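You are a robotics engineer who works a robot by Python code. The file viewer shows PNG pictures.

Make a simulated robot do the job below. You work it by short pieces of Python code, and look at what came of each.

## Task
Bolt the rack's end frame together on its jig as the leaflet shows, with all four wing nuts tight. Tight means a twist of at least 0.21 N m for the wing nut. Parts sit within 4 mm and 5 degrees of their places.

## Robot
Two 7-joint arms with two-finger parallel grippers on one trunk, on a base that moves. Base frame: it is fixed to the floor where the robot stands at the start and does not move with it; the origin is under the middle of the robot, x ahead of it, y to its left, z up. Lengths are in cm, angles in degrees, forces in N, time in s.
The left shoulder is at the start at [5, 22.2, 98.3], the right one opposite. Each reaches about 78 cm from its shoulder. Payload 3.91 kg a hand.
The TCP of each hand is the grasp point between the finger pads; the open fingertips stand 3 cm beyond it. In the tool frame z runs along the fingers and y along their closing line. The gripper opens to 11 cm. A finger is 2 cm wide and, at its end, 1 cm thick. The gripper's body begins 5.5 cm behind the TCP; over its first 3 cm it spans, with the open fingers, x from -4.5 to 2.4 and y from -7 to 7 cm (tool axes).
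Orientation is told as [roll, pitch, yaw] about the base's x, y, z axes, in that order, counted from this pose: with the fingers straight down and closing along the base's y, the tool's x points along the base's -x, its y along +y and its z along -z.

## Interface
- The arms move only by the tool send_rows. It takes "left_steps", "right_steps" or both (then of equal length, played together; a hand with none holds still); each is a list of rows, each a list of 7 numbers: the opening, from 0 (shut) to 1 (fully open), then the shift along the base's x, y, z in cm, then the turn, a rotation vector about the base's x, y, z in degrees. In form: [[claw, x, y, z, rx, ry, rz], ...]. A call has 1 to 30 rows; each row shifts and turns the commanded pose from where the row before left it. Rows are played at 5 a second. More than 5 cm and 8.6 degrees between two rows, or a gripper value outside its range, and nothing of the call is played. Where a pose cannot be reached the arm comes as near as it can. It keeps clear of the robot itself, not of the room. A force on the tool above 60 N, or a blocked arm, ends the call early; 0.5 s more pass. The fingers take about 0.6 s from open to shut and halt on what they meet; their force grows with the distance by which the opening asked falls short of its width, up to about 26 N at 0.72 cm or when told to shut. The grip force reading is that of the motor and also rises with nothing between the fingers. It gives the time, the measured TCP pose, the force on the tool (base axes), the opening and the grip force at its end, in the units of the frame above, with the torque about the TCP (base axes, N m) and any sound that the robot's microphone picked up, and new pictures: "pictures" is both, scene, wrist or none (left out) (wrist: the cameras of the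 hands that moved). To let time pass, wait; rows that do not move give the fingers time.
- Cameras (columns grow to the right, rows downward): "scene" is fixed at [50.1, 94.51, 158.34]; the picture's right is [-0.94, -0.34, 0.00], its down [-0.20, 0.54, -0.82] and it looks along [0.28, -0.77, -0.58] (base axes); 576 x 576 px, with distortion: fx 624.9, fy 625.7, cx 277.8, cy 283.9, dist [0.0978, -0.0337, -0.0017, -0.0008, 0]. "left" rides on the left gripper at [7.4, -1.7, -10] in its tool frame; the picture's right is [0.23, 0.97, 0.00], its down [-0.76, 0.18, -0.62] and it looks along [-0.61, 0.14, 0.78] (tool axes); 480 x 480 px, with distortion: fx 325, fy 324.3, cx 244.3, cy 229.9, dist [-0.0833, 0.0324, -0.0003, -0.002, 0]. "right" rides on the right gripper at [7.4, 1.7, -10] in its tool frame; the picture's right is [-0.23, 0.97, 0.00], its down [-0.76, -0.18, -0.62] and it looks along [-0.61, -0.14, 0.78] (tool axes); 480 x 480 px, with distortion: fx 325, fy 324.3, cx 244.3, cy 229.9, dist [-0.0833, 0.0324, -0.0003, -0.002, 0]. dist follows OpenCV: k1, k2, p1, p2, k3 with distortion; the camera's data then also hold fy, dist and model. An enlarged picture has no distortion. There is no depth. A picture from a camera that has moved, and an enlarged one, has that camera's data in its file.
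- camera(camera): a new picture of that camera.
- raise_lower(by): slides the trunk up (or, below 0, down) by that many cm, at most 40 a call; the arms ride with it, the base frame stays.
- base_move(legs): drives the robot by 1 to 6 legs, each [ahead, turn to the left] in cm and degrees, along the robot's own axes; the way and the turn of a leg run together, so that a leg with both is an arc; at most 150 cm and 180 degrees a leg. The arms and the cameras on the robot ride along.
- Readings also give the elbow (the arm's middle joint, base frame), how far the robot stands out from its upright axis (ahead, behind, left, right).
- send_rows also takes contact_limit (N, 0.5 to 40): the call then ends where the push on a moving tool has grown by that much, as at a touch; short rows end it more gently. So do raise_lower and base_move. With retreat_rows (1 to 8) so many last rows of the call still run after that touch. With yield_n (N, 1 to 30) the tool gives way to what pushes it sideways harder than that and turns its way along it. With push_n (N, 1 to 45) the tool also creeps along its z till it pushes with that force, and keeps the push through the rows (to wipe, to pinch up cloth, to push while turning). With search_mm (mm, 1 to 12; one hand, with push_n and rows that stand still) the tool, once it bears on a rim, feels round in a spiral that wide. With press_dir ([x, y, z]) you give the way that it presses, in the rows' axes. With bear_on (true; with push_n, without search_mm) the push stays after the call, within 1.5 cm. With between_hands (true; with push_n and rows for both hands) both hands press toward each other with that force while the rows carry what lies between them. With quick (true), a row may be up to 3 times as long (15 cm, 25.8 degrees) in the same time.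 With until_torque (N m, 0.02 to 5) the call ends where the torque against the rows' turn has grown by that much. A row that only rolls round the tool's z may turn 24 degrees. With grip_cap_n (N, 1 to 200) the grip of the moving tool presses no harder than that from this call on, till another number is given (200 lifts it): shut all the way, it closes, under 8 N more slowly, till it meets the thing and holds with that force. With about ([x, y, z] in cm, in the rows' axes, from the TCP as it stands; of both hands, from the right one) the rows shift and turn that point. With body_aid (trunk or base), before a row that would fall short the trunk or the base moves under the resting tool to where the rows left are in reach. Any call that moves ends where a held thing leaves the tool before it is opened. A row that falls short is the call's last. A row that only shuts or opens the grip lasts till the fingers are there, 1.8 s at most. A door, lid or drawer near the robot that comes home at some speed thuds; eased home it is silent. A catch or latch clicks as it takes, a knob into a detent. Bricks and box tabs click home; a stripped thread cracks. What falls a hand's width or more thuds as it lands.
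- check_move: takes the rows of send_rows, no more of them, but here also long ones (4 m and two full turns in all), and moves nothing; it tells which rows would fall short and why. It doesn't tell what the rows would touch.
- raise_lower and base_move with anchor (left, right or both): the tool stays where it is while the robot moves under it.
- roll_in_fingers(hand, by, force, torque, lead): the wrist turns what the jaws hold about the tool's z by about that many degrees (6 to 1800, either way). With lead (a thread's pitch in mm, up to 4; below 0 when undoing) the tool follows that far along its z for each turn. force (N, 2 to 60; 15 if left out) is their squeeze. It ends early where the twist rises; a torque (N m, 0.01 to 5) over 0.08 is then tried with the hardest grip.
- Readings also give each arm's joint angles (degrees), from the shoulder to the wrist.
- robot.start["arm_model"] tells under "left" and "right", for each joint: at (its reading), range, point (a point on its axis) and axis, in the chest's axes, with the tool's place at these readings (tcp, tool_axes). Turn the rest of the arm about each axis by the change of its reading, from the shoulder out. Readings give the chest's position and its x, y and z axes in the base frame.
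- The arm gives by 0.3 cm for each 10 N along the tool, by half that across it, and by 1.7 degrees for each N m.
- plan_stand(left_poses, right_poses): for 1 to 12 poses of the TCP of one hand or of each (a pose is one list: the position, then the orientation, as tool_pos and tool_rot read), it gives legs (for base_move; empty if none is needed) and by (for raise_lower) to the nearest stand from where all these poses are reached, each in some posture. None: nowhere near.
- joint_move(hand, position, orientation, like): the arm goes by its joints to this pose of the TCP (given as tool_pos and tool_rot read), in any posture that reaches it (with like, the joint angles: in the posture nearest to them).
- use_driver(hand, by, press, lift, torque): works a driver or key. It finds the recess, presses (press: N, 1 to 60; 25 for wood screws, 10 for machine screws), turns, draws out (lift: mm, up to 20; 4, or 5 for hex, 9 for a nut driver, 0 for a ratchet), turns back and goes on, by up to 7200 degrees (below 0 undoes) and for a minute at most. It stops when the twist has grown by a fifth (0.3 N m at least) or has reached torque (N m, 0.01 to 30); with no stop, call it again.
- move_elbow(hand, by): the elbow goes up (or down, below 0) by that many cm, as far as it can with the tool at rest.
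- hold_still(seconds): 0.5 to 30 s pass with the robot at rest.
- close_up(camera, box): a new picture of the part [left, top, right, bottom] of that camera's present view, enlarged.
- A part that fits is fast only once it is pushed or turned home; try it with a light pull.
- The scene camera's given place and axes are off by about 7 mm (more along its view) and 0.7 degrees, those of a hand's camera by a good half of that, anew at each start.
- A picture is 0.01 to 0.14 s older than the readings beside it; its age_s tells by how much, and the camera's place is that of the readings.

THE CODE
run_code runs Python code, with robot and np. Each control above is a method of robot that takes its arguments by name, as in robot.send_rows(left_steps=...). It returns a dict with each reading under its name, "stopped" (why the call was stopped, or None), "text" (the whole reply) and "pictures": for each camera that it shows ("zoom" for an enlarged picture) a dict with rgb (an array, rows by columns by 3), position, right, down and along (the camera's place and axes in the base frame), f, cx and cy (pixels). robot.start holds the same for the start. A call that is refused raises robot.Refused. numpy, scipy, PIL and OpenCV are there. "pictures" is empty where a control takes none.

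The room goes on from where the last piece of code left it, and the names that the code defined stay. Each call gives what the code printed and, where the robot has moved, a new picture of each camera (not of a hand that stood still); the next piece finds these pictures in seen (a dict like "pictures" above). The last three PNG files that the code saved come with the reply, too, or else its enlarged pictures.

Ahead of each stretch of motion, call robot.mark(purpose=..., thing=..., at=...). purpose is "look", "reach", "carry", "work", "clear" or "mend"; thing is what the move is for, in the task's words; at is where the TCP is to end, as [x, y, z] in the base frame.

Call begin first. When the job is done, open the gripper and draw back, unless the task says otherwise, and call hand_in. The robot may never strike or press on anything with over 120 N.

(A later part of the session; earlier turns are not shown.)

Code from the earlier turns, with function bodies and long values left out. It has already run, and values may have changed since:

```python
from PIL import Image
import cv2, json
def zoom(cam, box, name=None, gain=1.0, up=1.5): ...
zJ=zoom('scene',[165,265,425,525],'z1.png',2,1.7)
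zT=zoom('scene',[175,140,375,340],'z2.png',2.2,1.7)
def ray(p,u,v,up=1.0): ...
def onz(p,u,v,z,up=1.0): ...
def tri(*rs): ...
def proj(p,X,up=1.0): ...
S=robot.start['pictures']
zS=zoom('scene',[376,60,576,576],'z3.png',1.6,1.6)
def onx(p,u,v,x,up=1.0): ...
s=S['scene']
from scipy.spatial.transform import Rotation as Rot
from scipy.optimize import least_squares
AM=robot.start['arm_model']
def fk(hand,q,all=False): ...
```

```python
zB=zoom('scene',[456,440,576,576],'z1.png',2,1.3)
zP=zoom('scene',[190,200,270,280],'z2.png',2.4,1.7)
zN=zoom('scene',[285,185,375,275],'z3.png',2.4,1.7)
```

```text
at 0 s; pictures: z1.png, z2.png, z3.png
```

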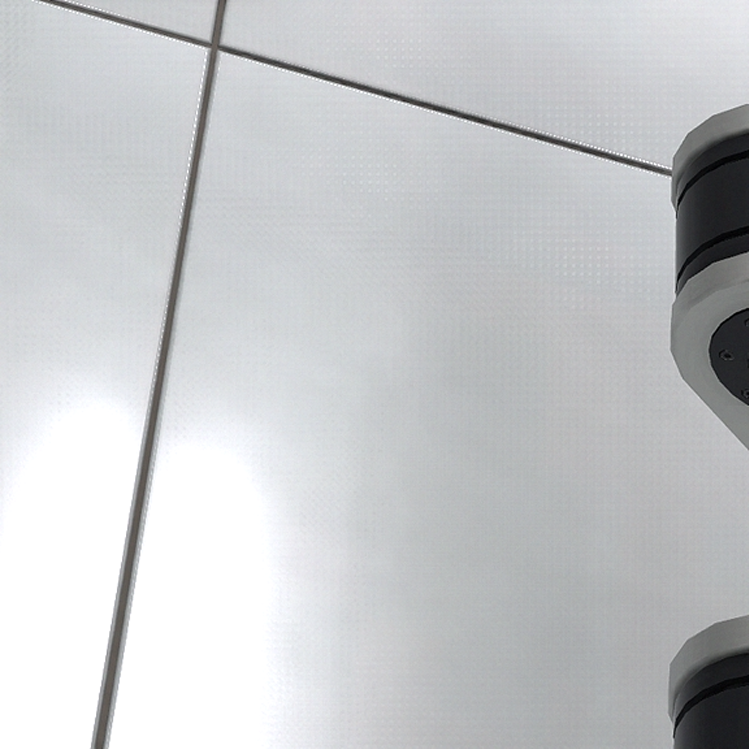

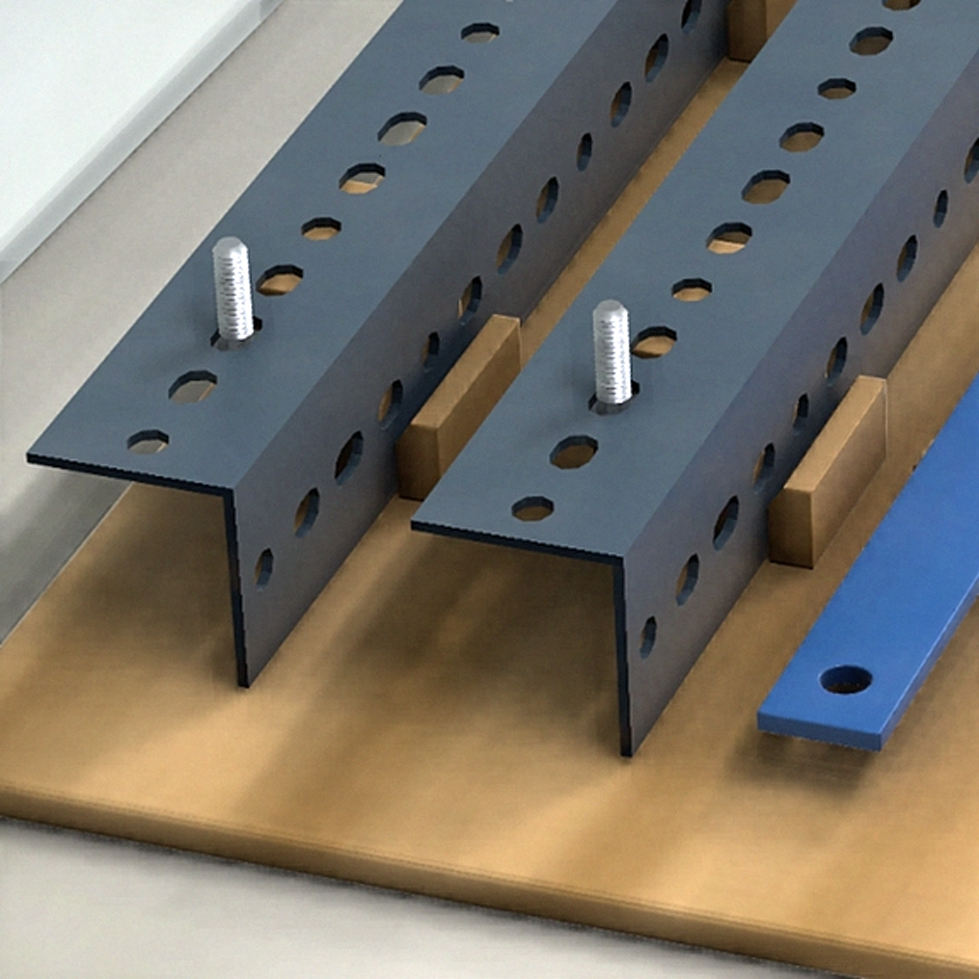

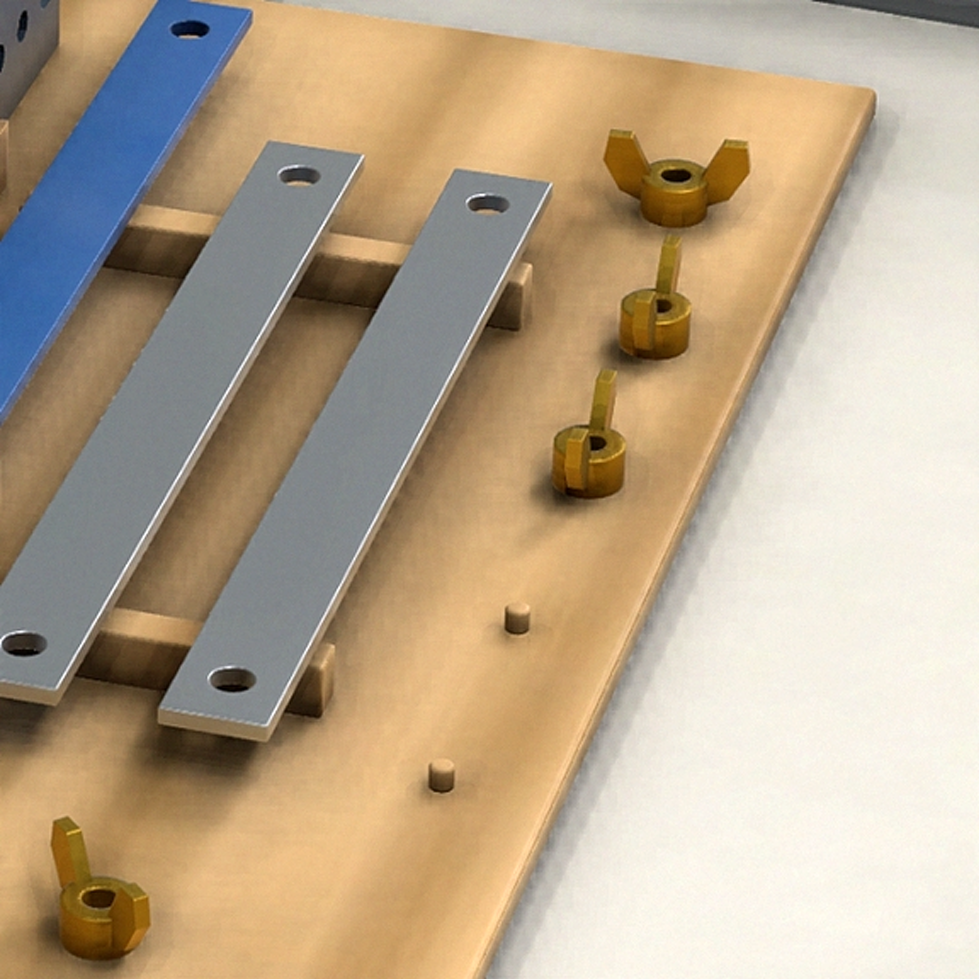

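```python
R0=np.diag([-1.,1,-1])
def Rt(rpy): return Rot.from_euler('xyz',rpy,degrees=True).as_matrix()@R0
def rpy_of(R): return Rot.from_matrix(R@R0.T).as_euler('xyz',degrees=True)
def Rz(a): return Rot.from_euler('z',a,degrees=True).as_matrix()
def Rx(a): return Rot.from_euler('x',a,degrees=True).as_matrix()
def Ry(a): return Rot.from_euler('y',a,degrees=True).as_matrix()
def ik(hand,P,R,q0,w=0.002):
    rg=np.array(AM[hand]['range'])
    def f(q):
        p,T=fk(hand,q)
        return np.r_[p-P,20*Rot.from_matrix(T@R.T).as_rotvec(),w*(q-q0)[:6]]
    s=least_squares(f,np.clip(q0,rg[:,0]+1,rg[:,1]-1),bounds=(rg[:,0],rg[:,1]))
    return s.x,np.linalg.norm(s.fun[:6])
def tochest(P,R,b,th,zc):
    return Rz(-th)@(np.array(P)-np.array([b[0],b[1],zc])),Rz(-th)@R
poses={'B':([96.9,-21.5,91.2],Rt([0,0,-88])),'near':([61.2,23.5,92],Rt([0,0,-91])),
'A':([103.9,-21.3,91.3],Rx(-35)@Rt([0,0,92])),'far':([81.2,23.1,92],Rx(35)@Rt([0,0,-91])),
'g':([83,-22,90.5],Rt([0,0,-88])),'barH':([71.3,35.8,94],Rt([0,0,-1])),'barL':([70.9,10.8,94],Rt([0,0,-1])),'barL2':([70.9,10.8,94],Rt([0,0,179])),
'blue':([91.5,-21.6,90.5],Rt([0,0,-88])),'nut4':([80.3,-35.8,90.5],Rt([0,0,180])),
'sFH':([81.5,35.6,96],Rt([0,0,-100])),'sNL':([61,11,96],Rt([0,0,-60])),'sNH':([61.5,36,96],Rt([0,0,-90])),'sFL':([81,10.6,96],Rt([0,0,-90]))}
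for zc in (112,118):
  print('zc',zc)
  for k,(P,R) in poses.items():
    Pc,Rc=tochest(P,R,(27,-3),60,zc)
    q0=np.array([30,100,30,70,-30,90,0.])
    best=min([ik('right',Pc,Rc,np.r_[q0[:6],j7]) for j7 in (-100,0,100)],key=lambda t:t[1])
    _,_,pts=fk('right',best[0],True)
    print(k,best[0].round(0),round(best[1],2),'elbow',(Rz(60)@pts[3]+[27,-3,zc]).round(0))
```

```text
zc 112
B [ 14. 117. -63.  73. -44.  60. -81.] 0.0 elbow [ 72. -25. 124.]
near [-54. 147.  43. 113. -69.  58.  33.] 0.0 elbow [ 73.   2. 126.]
A [ 91.  39. 105.  46.  43.  67.  74.] 0.0 elbow [ 77.  -1. 112.]
far [  29.   62.  -20.  103. -107.   72.   -7.] 0.0 elbow [ 76. -15. 100.]
g [ 23. 136. -80. 111. -50.  40. -72.] 0.0 elbow [ 64. -27. 131.]
barH [  73.   25.  -55.   68. -116.  108.  -85.] 0.0 elbow [ 72.   8. 105.]
barL [ 36.  67. -25. 126. -98. 111. -73.] 0.0 elbow [ 77. -16. 103.]
barL2 [-26. 120.  16. 126. -74.  64. 104.] 0.0 elbow [ 75. -15. 125.]
blue [ 18. 125. -71.  89. -45.  50. -77.] 0.0 elbow [ 69. -26. 127.]
nut4 [  40.  141. -103.   99.  -46.   46.   -5.] 0.0 elbow [ 59. -32. 129.]
sFH [  81.   23.  -55.   43. -119.  104.   -7.] 0.0 elbow [ 72.   9. 109.]
sNL [-28. 132.  27. 139. -69.  59.   3.] 0.0 elbow [ 73. -11. 129.]
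sNH [-66. 147.  63.  94. -71.  67.  24.] 4.61 elbow [ 74.   4. 122.]
sFL [-24. 118.  12. 106. -68.  70.  -8.] 0.0 elbow [ 75. -16. 124.]
zc 118
B [  3. 111. -62.  70. -39.  51. -84.] 0.0 elbow [ 74. -24. 127.]
near [  49.   37.  -53.  112. -118.  109.   30.] 0.0 elbow [ 73.  -2. 103.]
A [  34.   75.  -33.   41. -132.   94.  110.] 0.01 elbow [ 77. -18. 111.]
far [  22.   59.  -20.  100. -111.   65.  -10.] 0.0 elbow [ 74. -16. 104.]
g [  9. 128. -80. 109. -41.  26. -78.] 0.0 elbow [ 69. -24. 135.]
barH [  67.   24.  -56.   67. -119.  102.  -86.] 0.0 elbow [ 71.   7. 108.]
barL [  26.   67.  -27.  125. -107.  102.  -76.] 0.0 elbow [ 76. -17. 107.]
barL2 [  26.   67.  -27.  125. -107.  102.  104.] 0.0 elbow [ 76. -17. 107.]
blue [  7. 118. -71.  87. -38.  40. -81.] 0.0 elbow [ 72. -24. 130.]
nut4 [  28.  130. -109.   97.  -26.   31.  -20.] 0.0 elbow [ 65. -29. 133.]
sFH [  75.   23.  -55.   43. -121.   98.   -7.] 0.0 elbow [ 71.   9. 112.]
sNL [-41. 132.  27. 139. -85.  53.  12.] 0.0 elbow [ 75.  -8. 132.]
sNH [-66. 147.  54.  98. -73.  56.  25.] 5.99 elbow [ 74.   4. 127.]
sFL [  30.   69.  -24.  106. -105.  103.   -6.] 0.0 elbow [ 76. -17. 109.]
at 0 s; pictures: none, as the robot has not moved
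```

```python
st=robot.start
def hyp_check(seq,b,th,zc):
    # seq: list of (P,R) in the world for a hypothetical stand; played from the present posture
    P=np.array(st['right_tool_pos']);R=Rt(st['right_tool_rot']);rows=[]
    for (Pw,Rw) in seq:
        Pc,Rc=tochest(Pw,Rw,b,th,zc);Pn=Pc+np.array([0,0,98.26])
        rv=Rot.from_matrix(Rc@R.T).as_rotvec(degrees=True)
        rows.append([0.5,*map(float,Pn-P),*map(float,rv)]);P=Pn;R=Rc
    r=robot.check_move(right_steps=rows)
    return r
def up(k,dz): return (np.array(poses[k][0])+[0,0,dz],poses[k][1])
seq=[([85,-10,105],Rt([0,0,-20])),up('B',8),up('B',0),up('B',8),up('near',8),up('near',0),up('near',10),([85,0,102],Rt([0,0,0])),([96,-18,98],poses['A'][1]),up('A',0),([96,-18,98],poses['A'][1]),([78,0,102],Rz(90)@poses['A'][1]),up('far',8),up('far',0)]
r=hyp_check(seq,(27,-3),60,113);print(r['text']);print(r.keys())
```

```text
right hand would fall short: row 9, 10, 11, 12, 13 (row 9: joint 6, 7 at its end (1 is at the shoulder); short by 10.9 cm and 48.0 degrees; another posture of the arm reaches the last pose; with body_aid the robot looks for a place from which the rows are in reach)
dict_keys(['stopped', 'text', 'right hand would fall short', 'pictures'])
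at 0 s; pictures: scene
```

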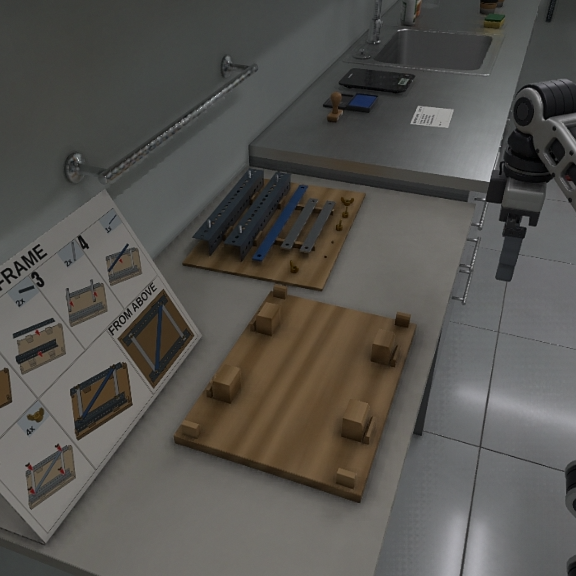

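```python
def Y(a): return Rt([0,0,a])
seq1=[([85,-10,105],Y(-20)),up('B',8),up('B',0),up('B',8),up('near',8),up('near',0),up('near',10),([85,0,102],Y(-180)),([96,-18,98],poses['A'][1]),up('A',0),([96,-18,98],poses['A'][1]),([78,0,102],Rz(90)@poses['A'][1]),up('far',8),up('far',0)]
seq2=[([85,-10,105],Y(-20)),([83,-22,91],Y(-88)),([83,-22,100],Y(-88)),([71.3,35.8,100],Y(-1)),([71.3,35.8,93],Y(-1)),([71.3,35.8,100],Y(-1)),([87,-22,100],Y(-88)),([87,-22,91],Y(-88)),([70.9,10.8,100],Y(-1)),([70.9,10.8,93],Y(-1)),([91.5,-21.6,98],Y(-88)),([91.5,-21.6,91],Y(-88)),([71.1,23.3,100],Y(-53)),([71.1,23.3,93],Y(-53))]
seq3=[([85,-10,105],Y(-20)),([80.3,-35.8,90.5],Y(-90)),([81.5,35.6,100],Y(-90)),([81.5,35.6,94],Y(-90)),([79,-30,90.5],Y(-90)),([61.5,36,100],Y(-90)),([61.5,36,94],Y(-90)),([79,-24,90.5],Y(-90)),([81,10.6,94],Y(-90)),([83,-4.6,90.5],Y(-90)),([61,11,100],Y(-90)),([61,11,94],Y(-90))]
for b,th in (((27,-3),60),((28,0),52),((25.5,-6),68)):
  for zc in (110,114,118):
    print(b,th,zc)
    for sq in (seq1,seq2,seq3):
        try: print('   ',hyp_check(sq,b,th,zc)['text'][:230])
        except robot.Refused as e: print('   refused',e)
```

```text
(27, -3) 60 110
    every row is in reach
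    every row is in reach
   refused row 11 goes too far
(27, -3) 60 114
    right hand would fall short: row 12 (row 12: joint 4 at its end (1 is at the shoulder); short by 1.3 cm and 4.0 degrees; another posture of the arm reaches the last pose; with body_aid the robot looks for a place from which the ro
    every row is in reach
   refused row 11 goes too far
(27, -3) 60 118
    right hand would fall short: row 12, 13 (row 12: joint 4 at its end (1 is at the shoulder); short by 1.6 cm and 6.0 degrees; another posture of the arm reaches the last pose; with body_aid the robot looks for a place from which th
    every row is in reach
   refused row 11 goes too far
(28, 0) 52 110
    every row is in reach
    every row is in reach
   refused row 11 goes too far
(28, 0) 52 114
    right hand would fall short: row 12 (row 12: joint 4 at its end (1 is at the shoulder); short by 1.2 cm and 4.0 degrees; another posture of the arm reaches the last pose; with body_aid the robot looks for a place from which the ro
    every row is in reach
   refused row 11 goes too far
(28, 0) 52 118
    right hand would fall short: row 12, 13 (row 12: joint 4 at its end (1 is at the shoulder); short by 1.6 cm and 5.0 degrees; another posture of the arm reaches the last pose; with body_aid the robot looks for a place from which th
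    every row is in reach
   refused row 11 goes too far
(25.5, -6) 68 110
    every row is in reach
    every row is in reach
   refused row 11 goes too far
(25.5, -6) 68 114
    every row is in reach
    every row is in reach
   refused row 10 goes too far
(25.5, -6) 68 118
    right hand would fall short: row 12 (row 12: joint 4 at its end (1 is at the shoulder); short by 0.6 cm and 2.0 degrees; another posture of the arm reaches the last pose; with body_aid the robot looks for a place from which the ro
    every row is in reach
   refused row 10 goes too far
at 0 s; pictures: scene
```

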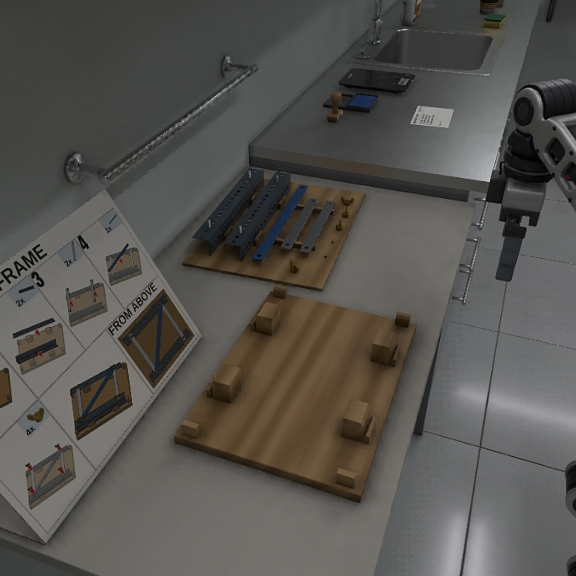

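```python
sa=[([85,-10,105],Y(-20)),([80.3,-35.8,90.5],Y(-90)),([81.5,35.6,100],Y(-90)),([81.5,35.6,94],Y(-90)),([79,-30,90.5],Y(-90)),([61.5,36,100],Y(-90)),([61.5,36,94],Y(-90))]
sb=[([85,-10,105],Y(-20)),([79,-24,90.5],Y(-90)),([81,10.6,94],Y(-90)),([83,-4.6,90.5],Y(-90)),([61,11,100],Y(-90)),([61,11,94],Y(-90))]
for b,th in (((27,-3),60),((26.5,-4),60),((25.5,-6),65)):
  for zc in (110,113,118):
    print(b,th,zc)
    for sq in (sa,sb):
        try: print('   ',hyp_check(sq,b,th,zc)['text'][:200])
        except robot.Refused as e: print('   refused',e)
```

```text
(27, -3) 60 110
    right hand would fall short: row 6, 7 (row 6: joint 2 at its end (1 is at the shoulder); short by 66.0 cm and 0.0 degrees; another posture of the arm reaches the last pose; with body_aid the robot loo
    every row is in reach
(27, -3) 60 113
    every row is in reach
    every row is in reach
(27, -3) 60 118
    every row is in reach
    every row is in reach
(26.5, -4) 60 110
    every row is in reach
    every row is in reach
(26.5, -4) 60 113
    every row is in reach
    every row is in reach
(26.5, -4) 60 118
    every row is in reach
    every row is in reach
(25.5, -6) 65 110
    right hand would fall short: row 2, 3, 6, 7 (row 2: joint 2, 6 at its end (1 is at the shoulder); short by 3.4 cm and 8.0 degrees; another posture of the arm reaches the last pose; with body_aid the r
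    every row is in reach
(25.5, -6) 65 113
    every row is in reach
    every row is in reach
(25.5, -6) 65 118
    every row is in reach
    every row is in reach
at 0 s; pictures: scene
```

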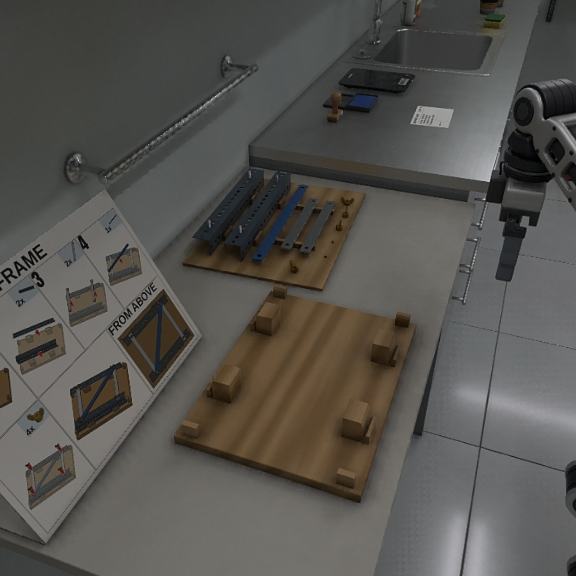

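```python
LOG=[]
def brief(r,hand='right'):
    print('t',r['t'],'stopped',r['stopped'],'| pos',r[hand+'_tool_pos'],'rot',r[hand+'_tool_rot'],'F',r[hand+'_wrist_force'],'M',r[hand+'_moment'],'w',r[hand+'_grip_width'],'gf',r[hand+'_grip_force'],'\n   q',r[hand+'_joint angles'],'elbow',r[hand+'_elbow'],'chest',r['chest position'])
    global st; st=r; LOG.append(r)
robot.mark(purpose='reach',thing='first post',at=[96.9,-21.5,91.2])
r=robot.raise_lower(by=15.5);brief(r)
r=robot.base_move(legs=[[27.2,-13]]);brief(r);print(r['text'])
```

```text
t 2.5 stopped None | pos [35.96, -29.51, 126.54] rot [0.0, 0.1, -0.1] F [-0.1, -0.3, 0.0] M [-0.02, 0.01, 0.02] w 10.99 gf 0.1 
   q [-13.6, 137.0, 42.5, 87.5, -42.8, 107.7, -150.7] elbow [11.93, -41.56, 135.35] chest [0.04, 0.01, 113.79]
t 4.8 stopped None | pos [54.84, -39.94, 126.63] rot [0.0, 0.0, -13.1] F [0.1, -0.3, 0.0] M [0.04, -0.02, 0.03] w 10.99 gf 0.0 
   q [-13.6, 137.1, 42.5, 87.4, -42.9, 107.8, -150.8] elbow [28.74, -45.78, 135.4] chest [26.49, -3.06, 113.73]
t: 4.8
left_tool_pos: [73.02, -3.31, 126.46]
left_tool_rot: [0.1, 0.1, -12.8]
left_wrist_force: [-0.3, 0.6, -0.2]
left_moment: [0.03, -0.01, 0.01]
left_grip_width: 11.01
left_grip_force: 0.1
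left_joint angles: [129.8, 16.2, -93.1, 59.6, -59.3, 115.3, -130.5]
left_elbow: [59.46, 18.83, 132.31]
right_tool_pos: [54.84, -39.94, 126.63]
right_tool_rot: [0.0, 0.0, -13.1]
right_wrist_force: [0.1, -0.3, 0.0]
right_moment: [0.04, -0.02, 0.03]
right_grip_width: 10.99
right_grip_force: 0.0
right_joint angles: [-13.6, 137.1, 42.5, 87.4, -42.9, 107.8, -150.8]
right_elbow: [28.74, -45.78, 135.4]
trunk travel left (down, up): [-37.9, 10.3]
robot x, y, heading: [26.6, -3.13, -13.0]
stands out: [50.2, 29.3, 35.0, 48.9]
chest position: [26.49, -3.06, 113.73]
chest axes: [[0.9744, -0.2248, 0.0002], [0.2248, 0.9744, 0.0], [-0.0002, 0.0, 1.0]]
at 5 s; pictures: scene, right, left
```

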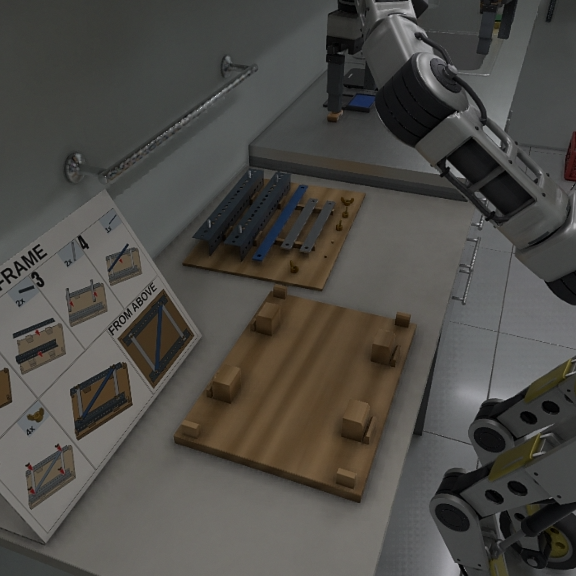

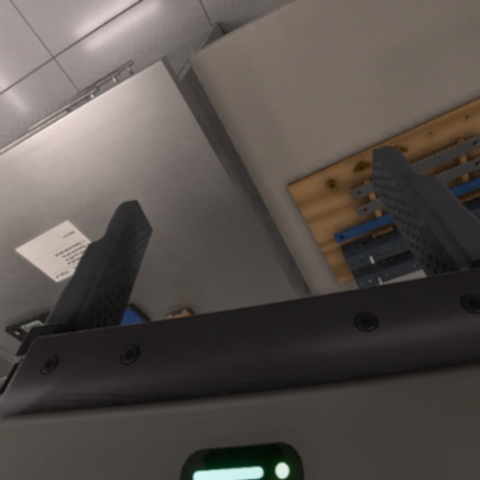

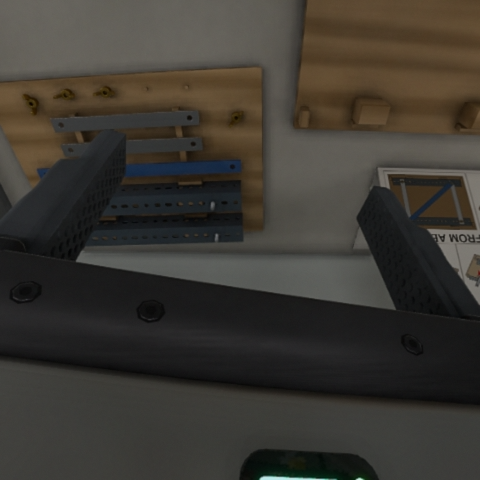

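```python
V={}
def grab(name,cam,box,save=None,gain=2.0,up=2.0):
    p=zoom(cam,box,save,gain,up); p=dict(p); p['cam']=cam
    if cam!='scene':
        p['tp']=np.array(st[cam+'_tool_pos']);p['tr']=np.array(st[cam+'_tool_rot']);p['q']=np.array(st[cam+'_joint angles'])
    p['up']=up; V[name]=p; return p
p=grab('L1a','left',[130,60,330,260],'z1.png',2.2)
p=grab('L1b','left',[0,60,200,260],'z2.png',2.2)
p=grab('L1c','left',[280,60,480,260],'z3.png',2.2)
grab('R1a','right',[270,90,480,300])
with np.printoptions(precision=6): print({k:v for k,v in p.items() if k!='rgb'})
```

```text
{'position': array([ 65.52,  -3.28, 136.64]), 'right': array([-0.0031,  1.    ,  0.0006]), 'down': array([0.7819, 0.002 , 0.6233]), 'along': array([ 0.6233,  0.0024, -0.7819]), 'f': 731.4, 'cx': -80.6, 'cy': 406.4, 'age_s': 0.022, 'cam': 'left', 'tp': array([ 73.02,  -3.31, 126.46]), 'tr': array([  0.1,   0.1, -12.8]), 'q': array([ 129.8,   16.2,  -93.1,   59.6,  -59.3,  115.3, -130.5]), 'up': 2.0}
at 5 s; pictures: z1.png, z2.png, z3.png
```

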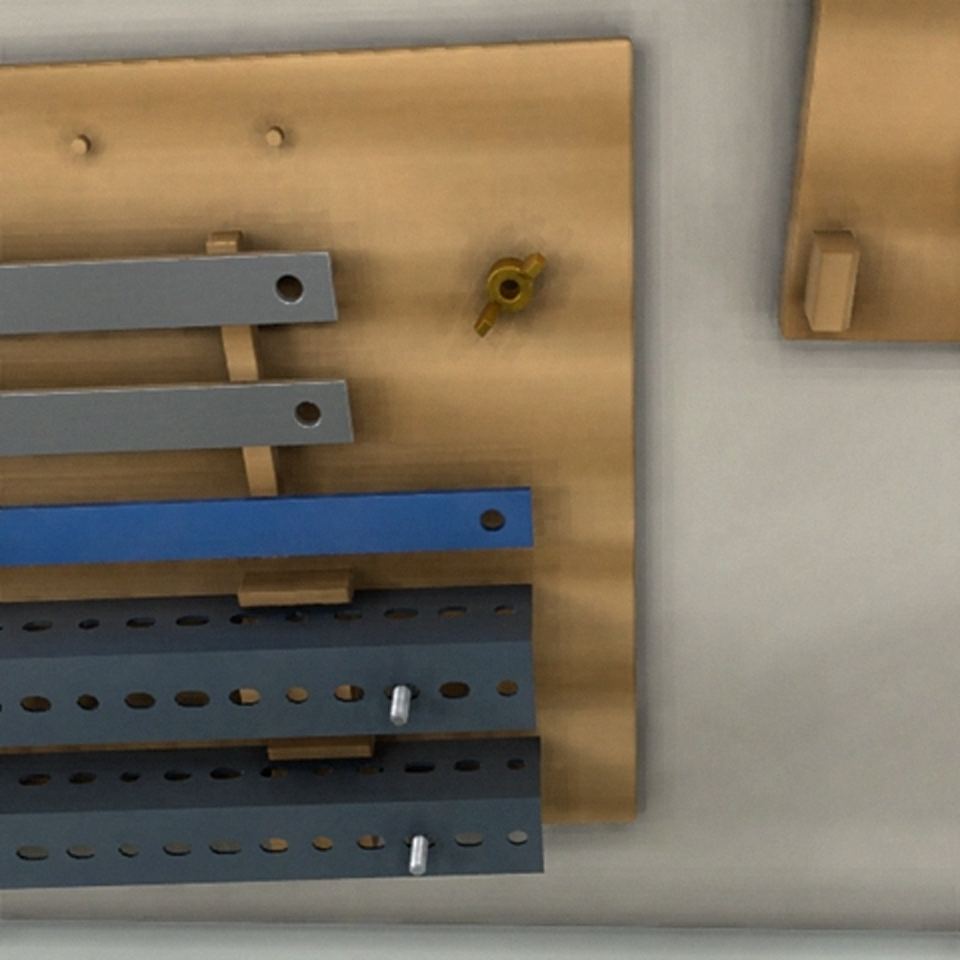

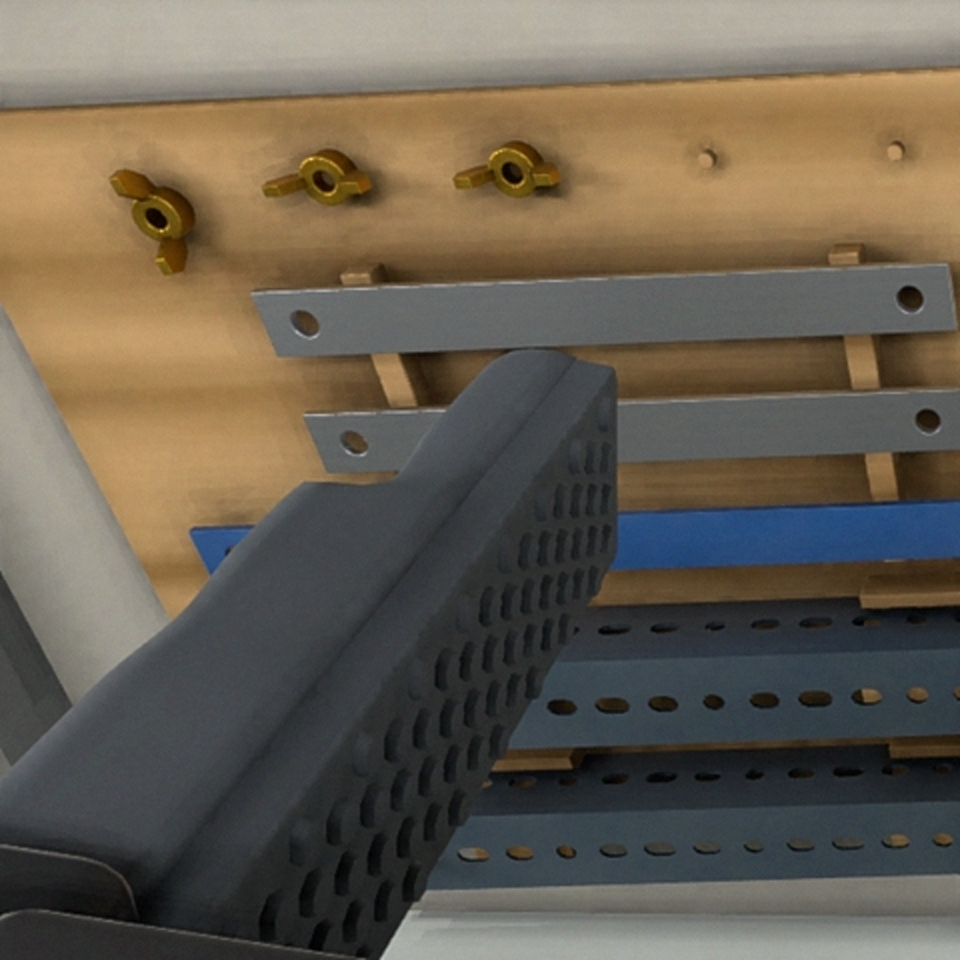

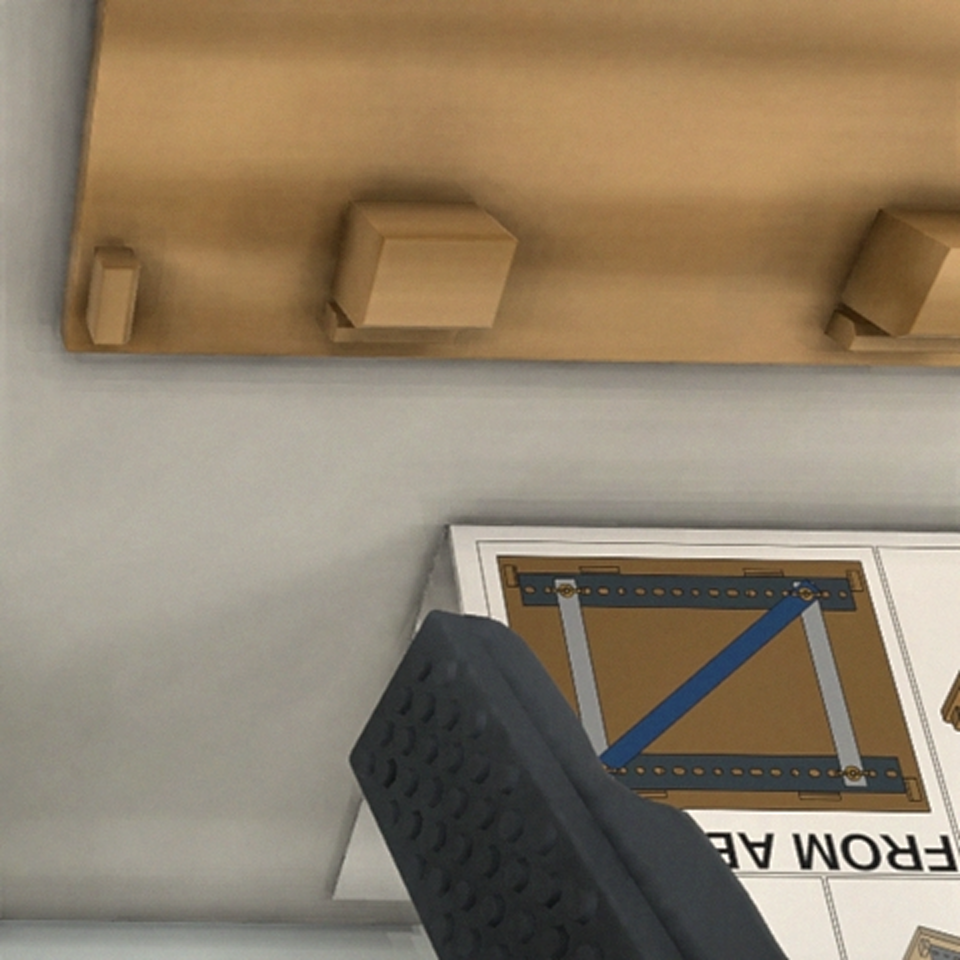

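```python
a=V['L1a'];b=V['L1b']
for k,(p1,uv1,u1,p2,uv2) in {
'tray NH':(zT,(724,728),1.7,a,(631,40)),'tray FH':(zT,(34,601),1.7,a,(636,821)),
'blue h1':(zT,(411,564),1.7,a,(492,519)),'g1 h1':(zT,(548,509),1.7,a,(308,412)),'g2 h1':(zT,(643,524),1.7,a,(289,288)),
'g1 h2':(zT,(673,297),1.7,b,(354,442)),'g2 h2':(zT,(758,310),1.7,b,(305,324)),
'A edge':(zP,(27,454),1.7,a,(544,872)),'B edge':(zP,(411,521),1.7,a,(536,730)),'B corner':(zP,(623,558),1.7,a,(533,641)),'A corner':(zP,(233,490),1.7,a,(542,795)),
'B bot':(zP,(632,756),1.7,a,(531,584)),'A bot':(zP,(248,687),1.7,a,(540,737)),
'studA tip':(zP,(230,243),1.7,a,(417,868)),'studB tip':(zP,(610,305),1.7,a,(399,718)),
'nut1':(zN,(97,896),1.7,a,(510,289)),'nut2':(zN,(590,442),1.7,b,(512,172)),'nut3':(zN,(655,306),1.7,b,(324,180)),'nut4':(zN,(676,176),1.7,b,(156,218)),
'jigFL':(zJ,(399,101),1.7,a,(784,339))}.items():
    print(k,tri(ray(p1,*uv1,u1),ray(p2,*uv2,2)))
print('wall foot',onz(a,50,922,86.3,2),onz(a,900,931,86.3,2),onz(b,450,910,86.3,2))
```

```text
tray NH (array([75.6 , -0.75, 87.36]), [0.12669031697323005, 0.12669031697320396])
tray FH (array([105.3 ,   0.55,  87.29]), [0.21151100900305989, 0.21151100900305694])
blue h1 (array([90.49, -5.11, 89.02]), [0.2268328383466671, 0.2268328383466438])
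g1 h1 (array([ 86.56, -11.11,  89.07]), [0.22380023365669288, 0.22380023365671817])
g2 h1 (array([ 82.39, -11.3 ,  89.14]), [0.18389341745788979, 0.1838934174578678])
g1 h2 (array([ 87.21, -30.67,  89.44]), [0.16949952869768095, 0.16949952869770157])
g2 h2 (array([ 83.1 , -30.87,  89.44]), [0.12253907406774472, 0.12253907406777068])
A edge (array([104.54,  -3.29,  91.46]), [0.21384831802277215, 0.21384831802277457])
B edge (array([97.64, -3.59, 91.48]), [0.16483573752601716, 0.16483573752599578])
B corner (array([93.85, -3.68, 91.51]), [0.18237989526737955, 0.1823798952673518])
A corner (array([100.73,  -3.37,  91.49]), [0.2442115121259266, 0.2442115121259203])
B bot (array([93.86, -3.78, 87.55]), [0.18963966503462953, 0.18963966503461396])
A bot (array([100.8 ,  -3.46,  87.56]), [0.19933149441472955, 0.19933149441470316])
studA tip (array([102.88,  -8.08,  93.25]), [0.2610511239563046, 0.2610511239563403])
studB tip (array([95.94, -8.34, 93.31]), [0.23835921488374304, 0.2383592148837875])
nut1 (array([82.7 , -4.39, 88.38]), [0.2143650523518293, 0.21436505235182654])
nut2 (array([ 78.65, -23.27,  88.59]), [0.13211950053950333, 0.13211950053951527])
nut3 (array([ 78.88, -29.12,  88.65]), [0.1245888737672726, 0.12458887376727479])
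nut4 (array([ 79.97, -34.74,  88.74]), [0.08756023295469387, 0.08756023295467205])
jigFL (array([84.31,  4.52, 88.29]), [0.19144646388799125, 0.19144646388797984])
wall foot [111.69 -25.45  86.3 ] [112.14  12.78  86.3 ] [111.34 -35.78  86.3 ]
at 5 s; pictures: none, as the robot has not moved
```

```python
r=robot.base_move(legs=[[0.6,73]]);brief(r);print(r['robot x, y, heading'],r['left_tool_pos'],r['left_elbow'])
```

```text
t 8.5 stopped None | pos [70.59, 13.94, 126.59] rot [0.0, 0.0, 60.4] F [0.0, -0.8, -0.4] M [0.0, 0.0, -0.05] w 10.99 gf 0.0 
   q [-13.6, 137.1, 42.5, 87.4, -42.8, 107.8, -150.8] elbow [69.1, -13.26, 134.96] chest [27.05, -2.84, 113.81]
[27.03, -2.8, 60.5] [40.54, 41.73, 126.47] [15.92, 35.05, 132.31]
at 8 s; pictures: scene, right, left
```

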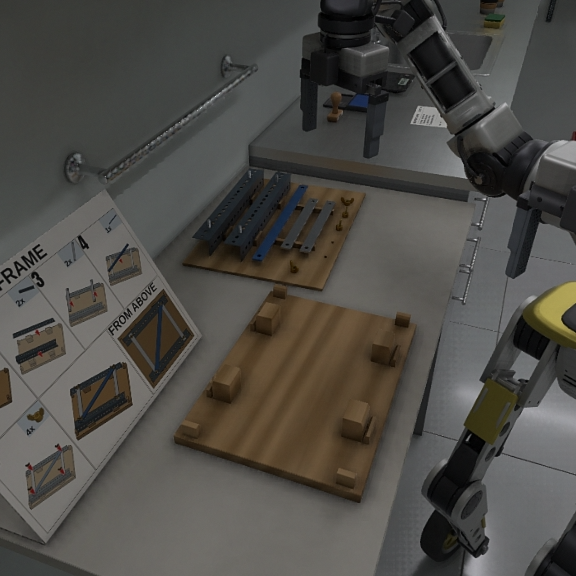

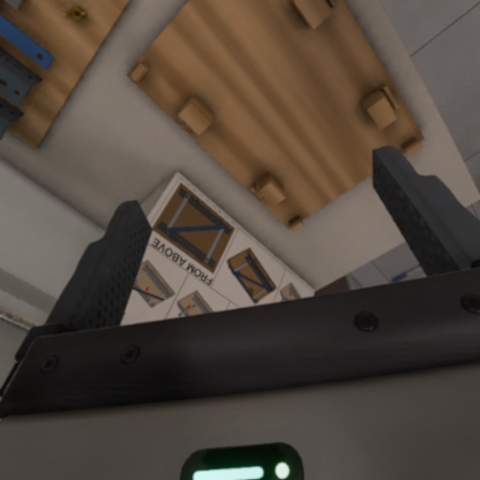

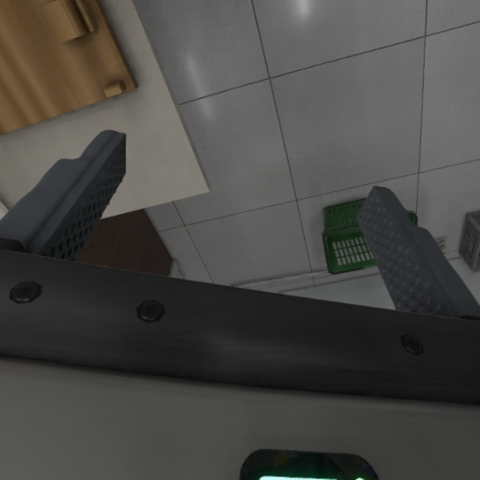

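```python
grab('R2a','right',[110,40,240,170],'z1.png',2.0)
grab('R2b','right',[220,140,340,260],'z2.png',2.0)
grab('R2c','right',[280,0,440,160],'z3.png',2.0)
grab('R2d','right',[0,0,150,150],None,2.0)
grab('R2e','right',[110,170,330,330],None,2.0)
grab('L2a','left',[20,0,150,130],None,2.0)
```

```text
at 8 s; pictures: z1.png, z2.png, z3.png
```

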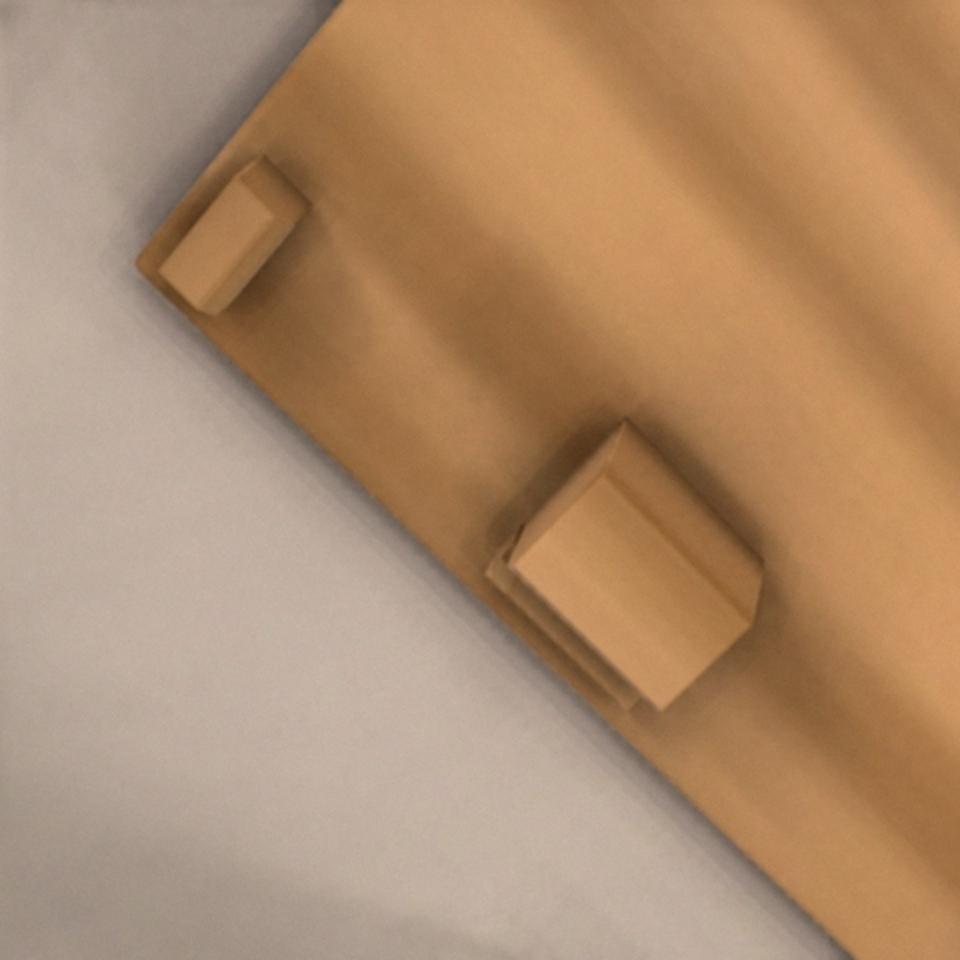

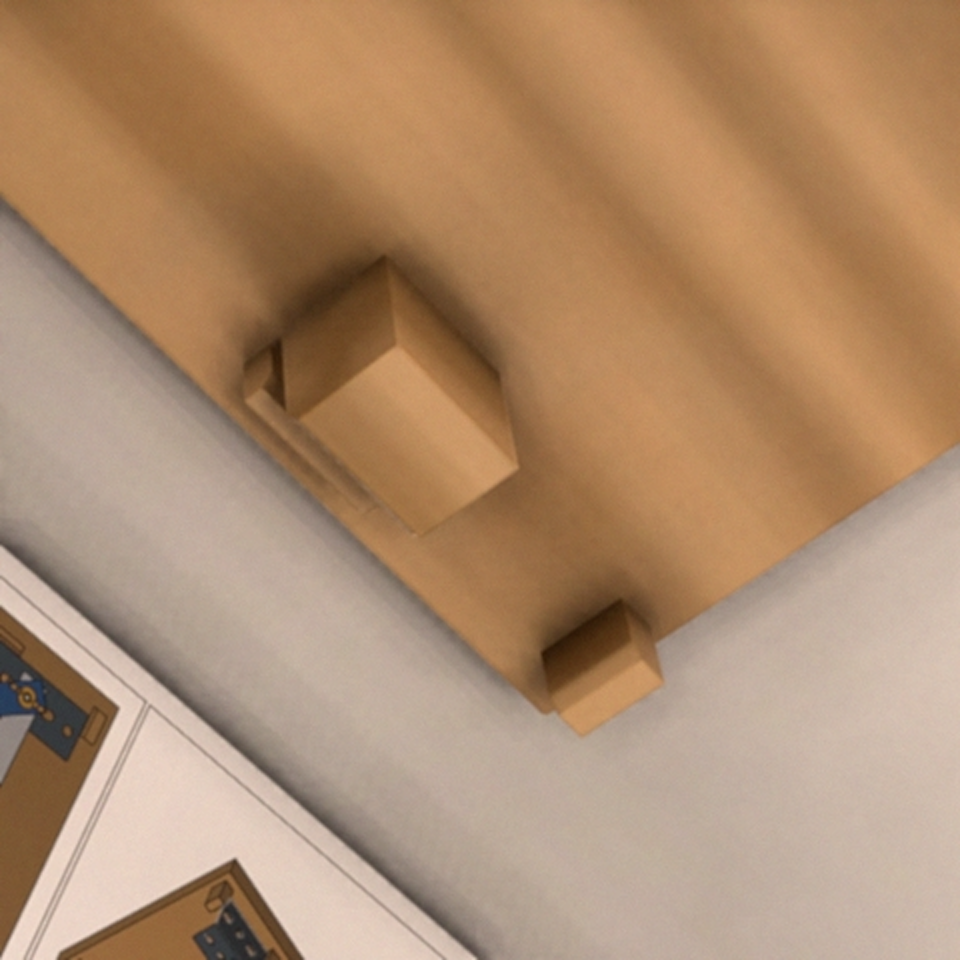

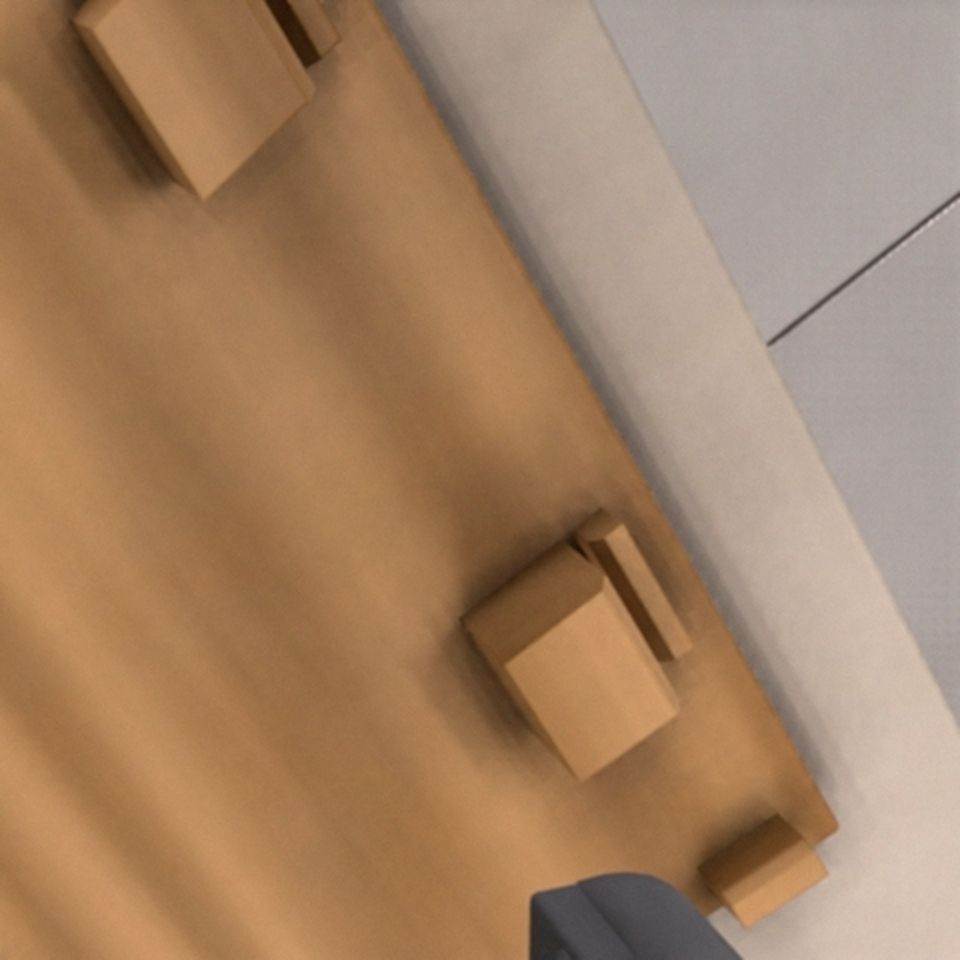

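```python
def show(name,fn,gain=2.0):
    p=V[name]; im=np.clip(p['rgb'].astype(float)*gain,0,255).astype(np.uint8)
    Image.fromarray(cv2.resize(im,None,fx=p['up'],fy=p['up'],interpolation=cv2.INTER_CUBIC)).save(fn)
show('R2d','z1.png');show('R2e','z2.png',1.6);show('L2a','z3.png')
```

```text
at 8 s; pictures: z1.png, z2.png, z3.png
```

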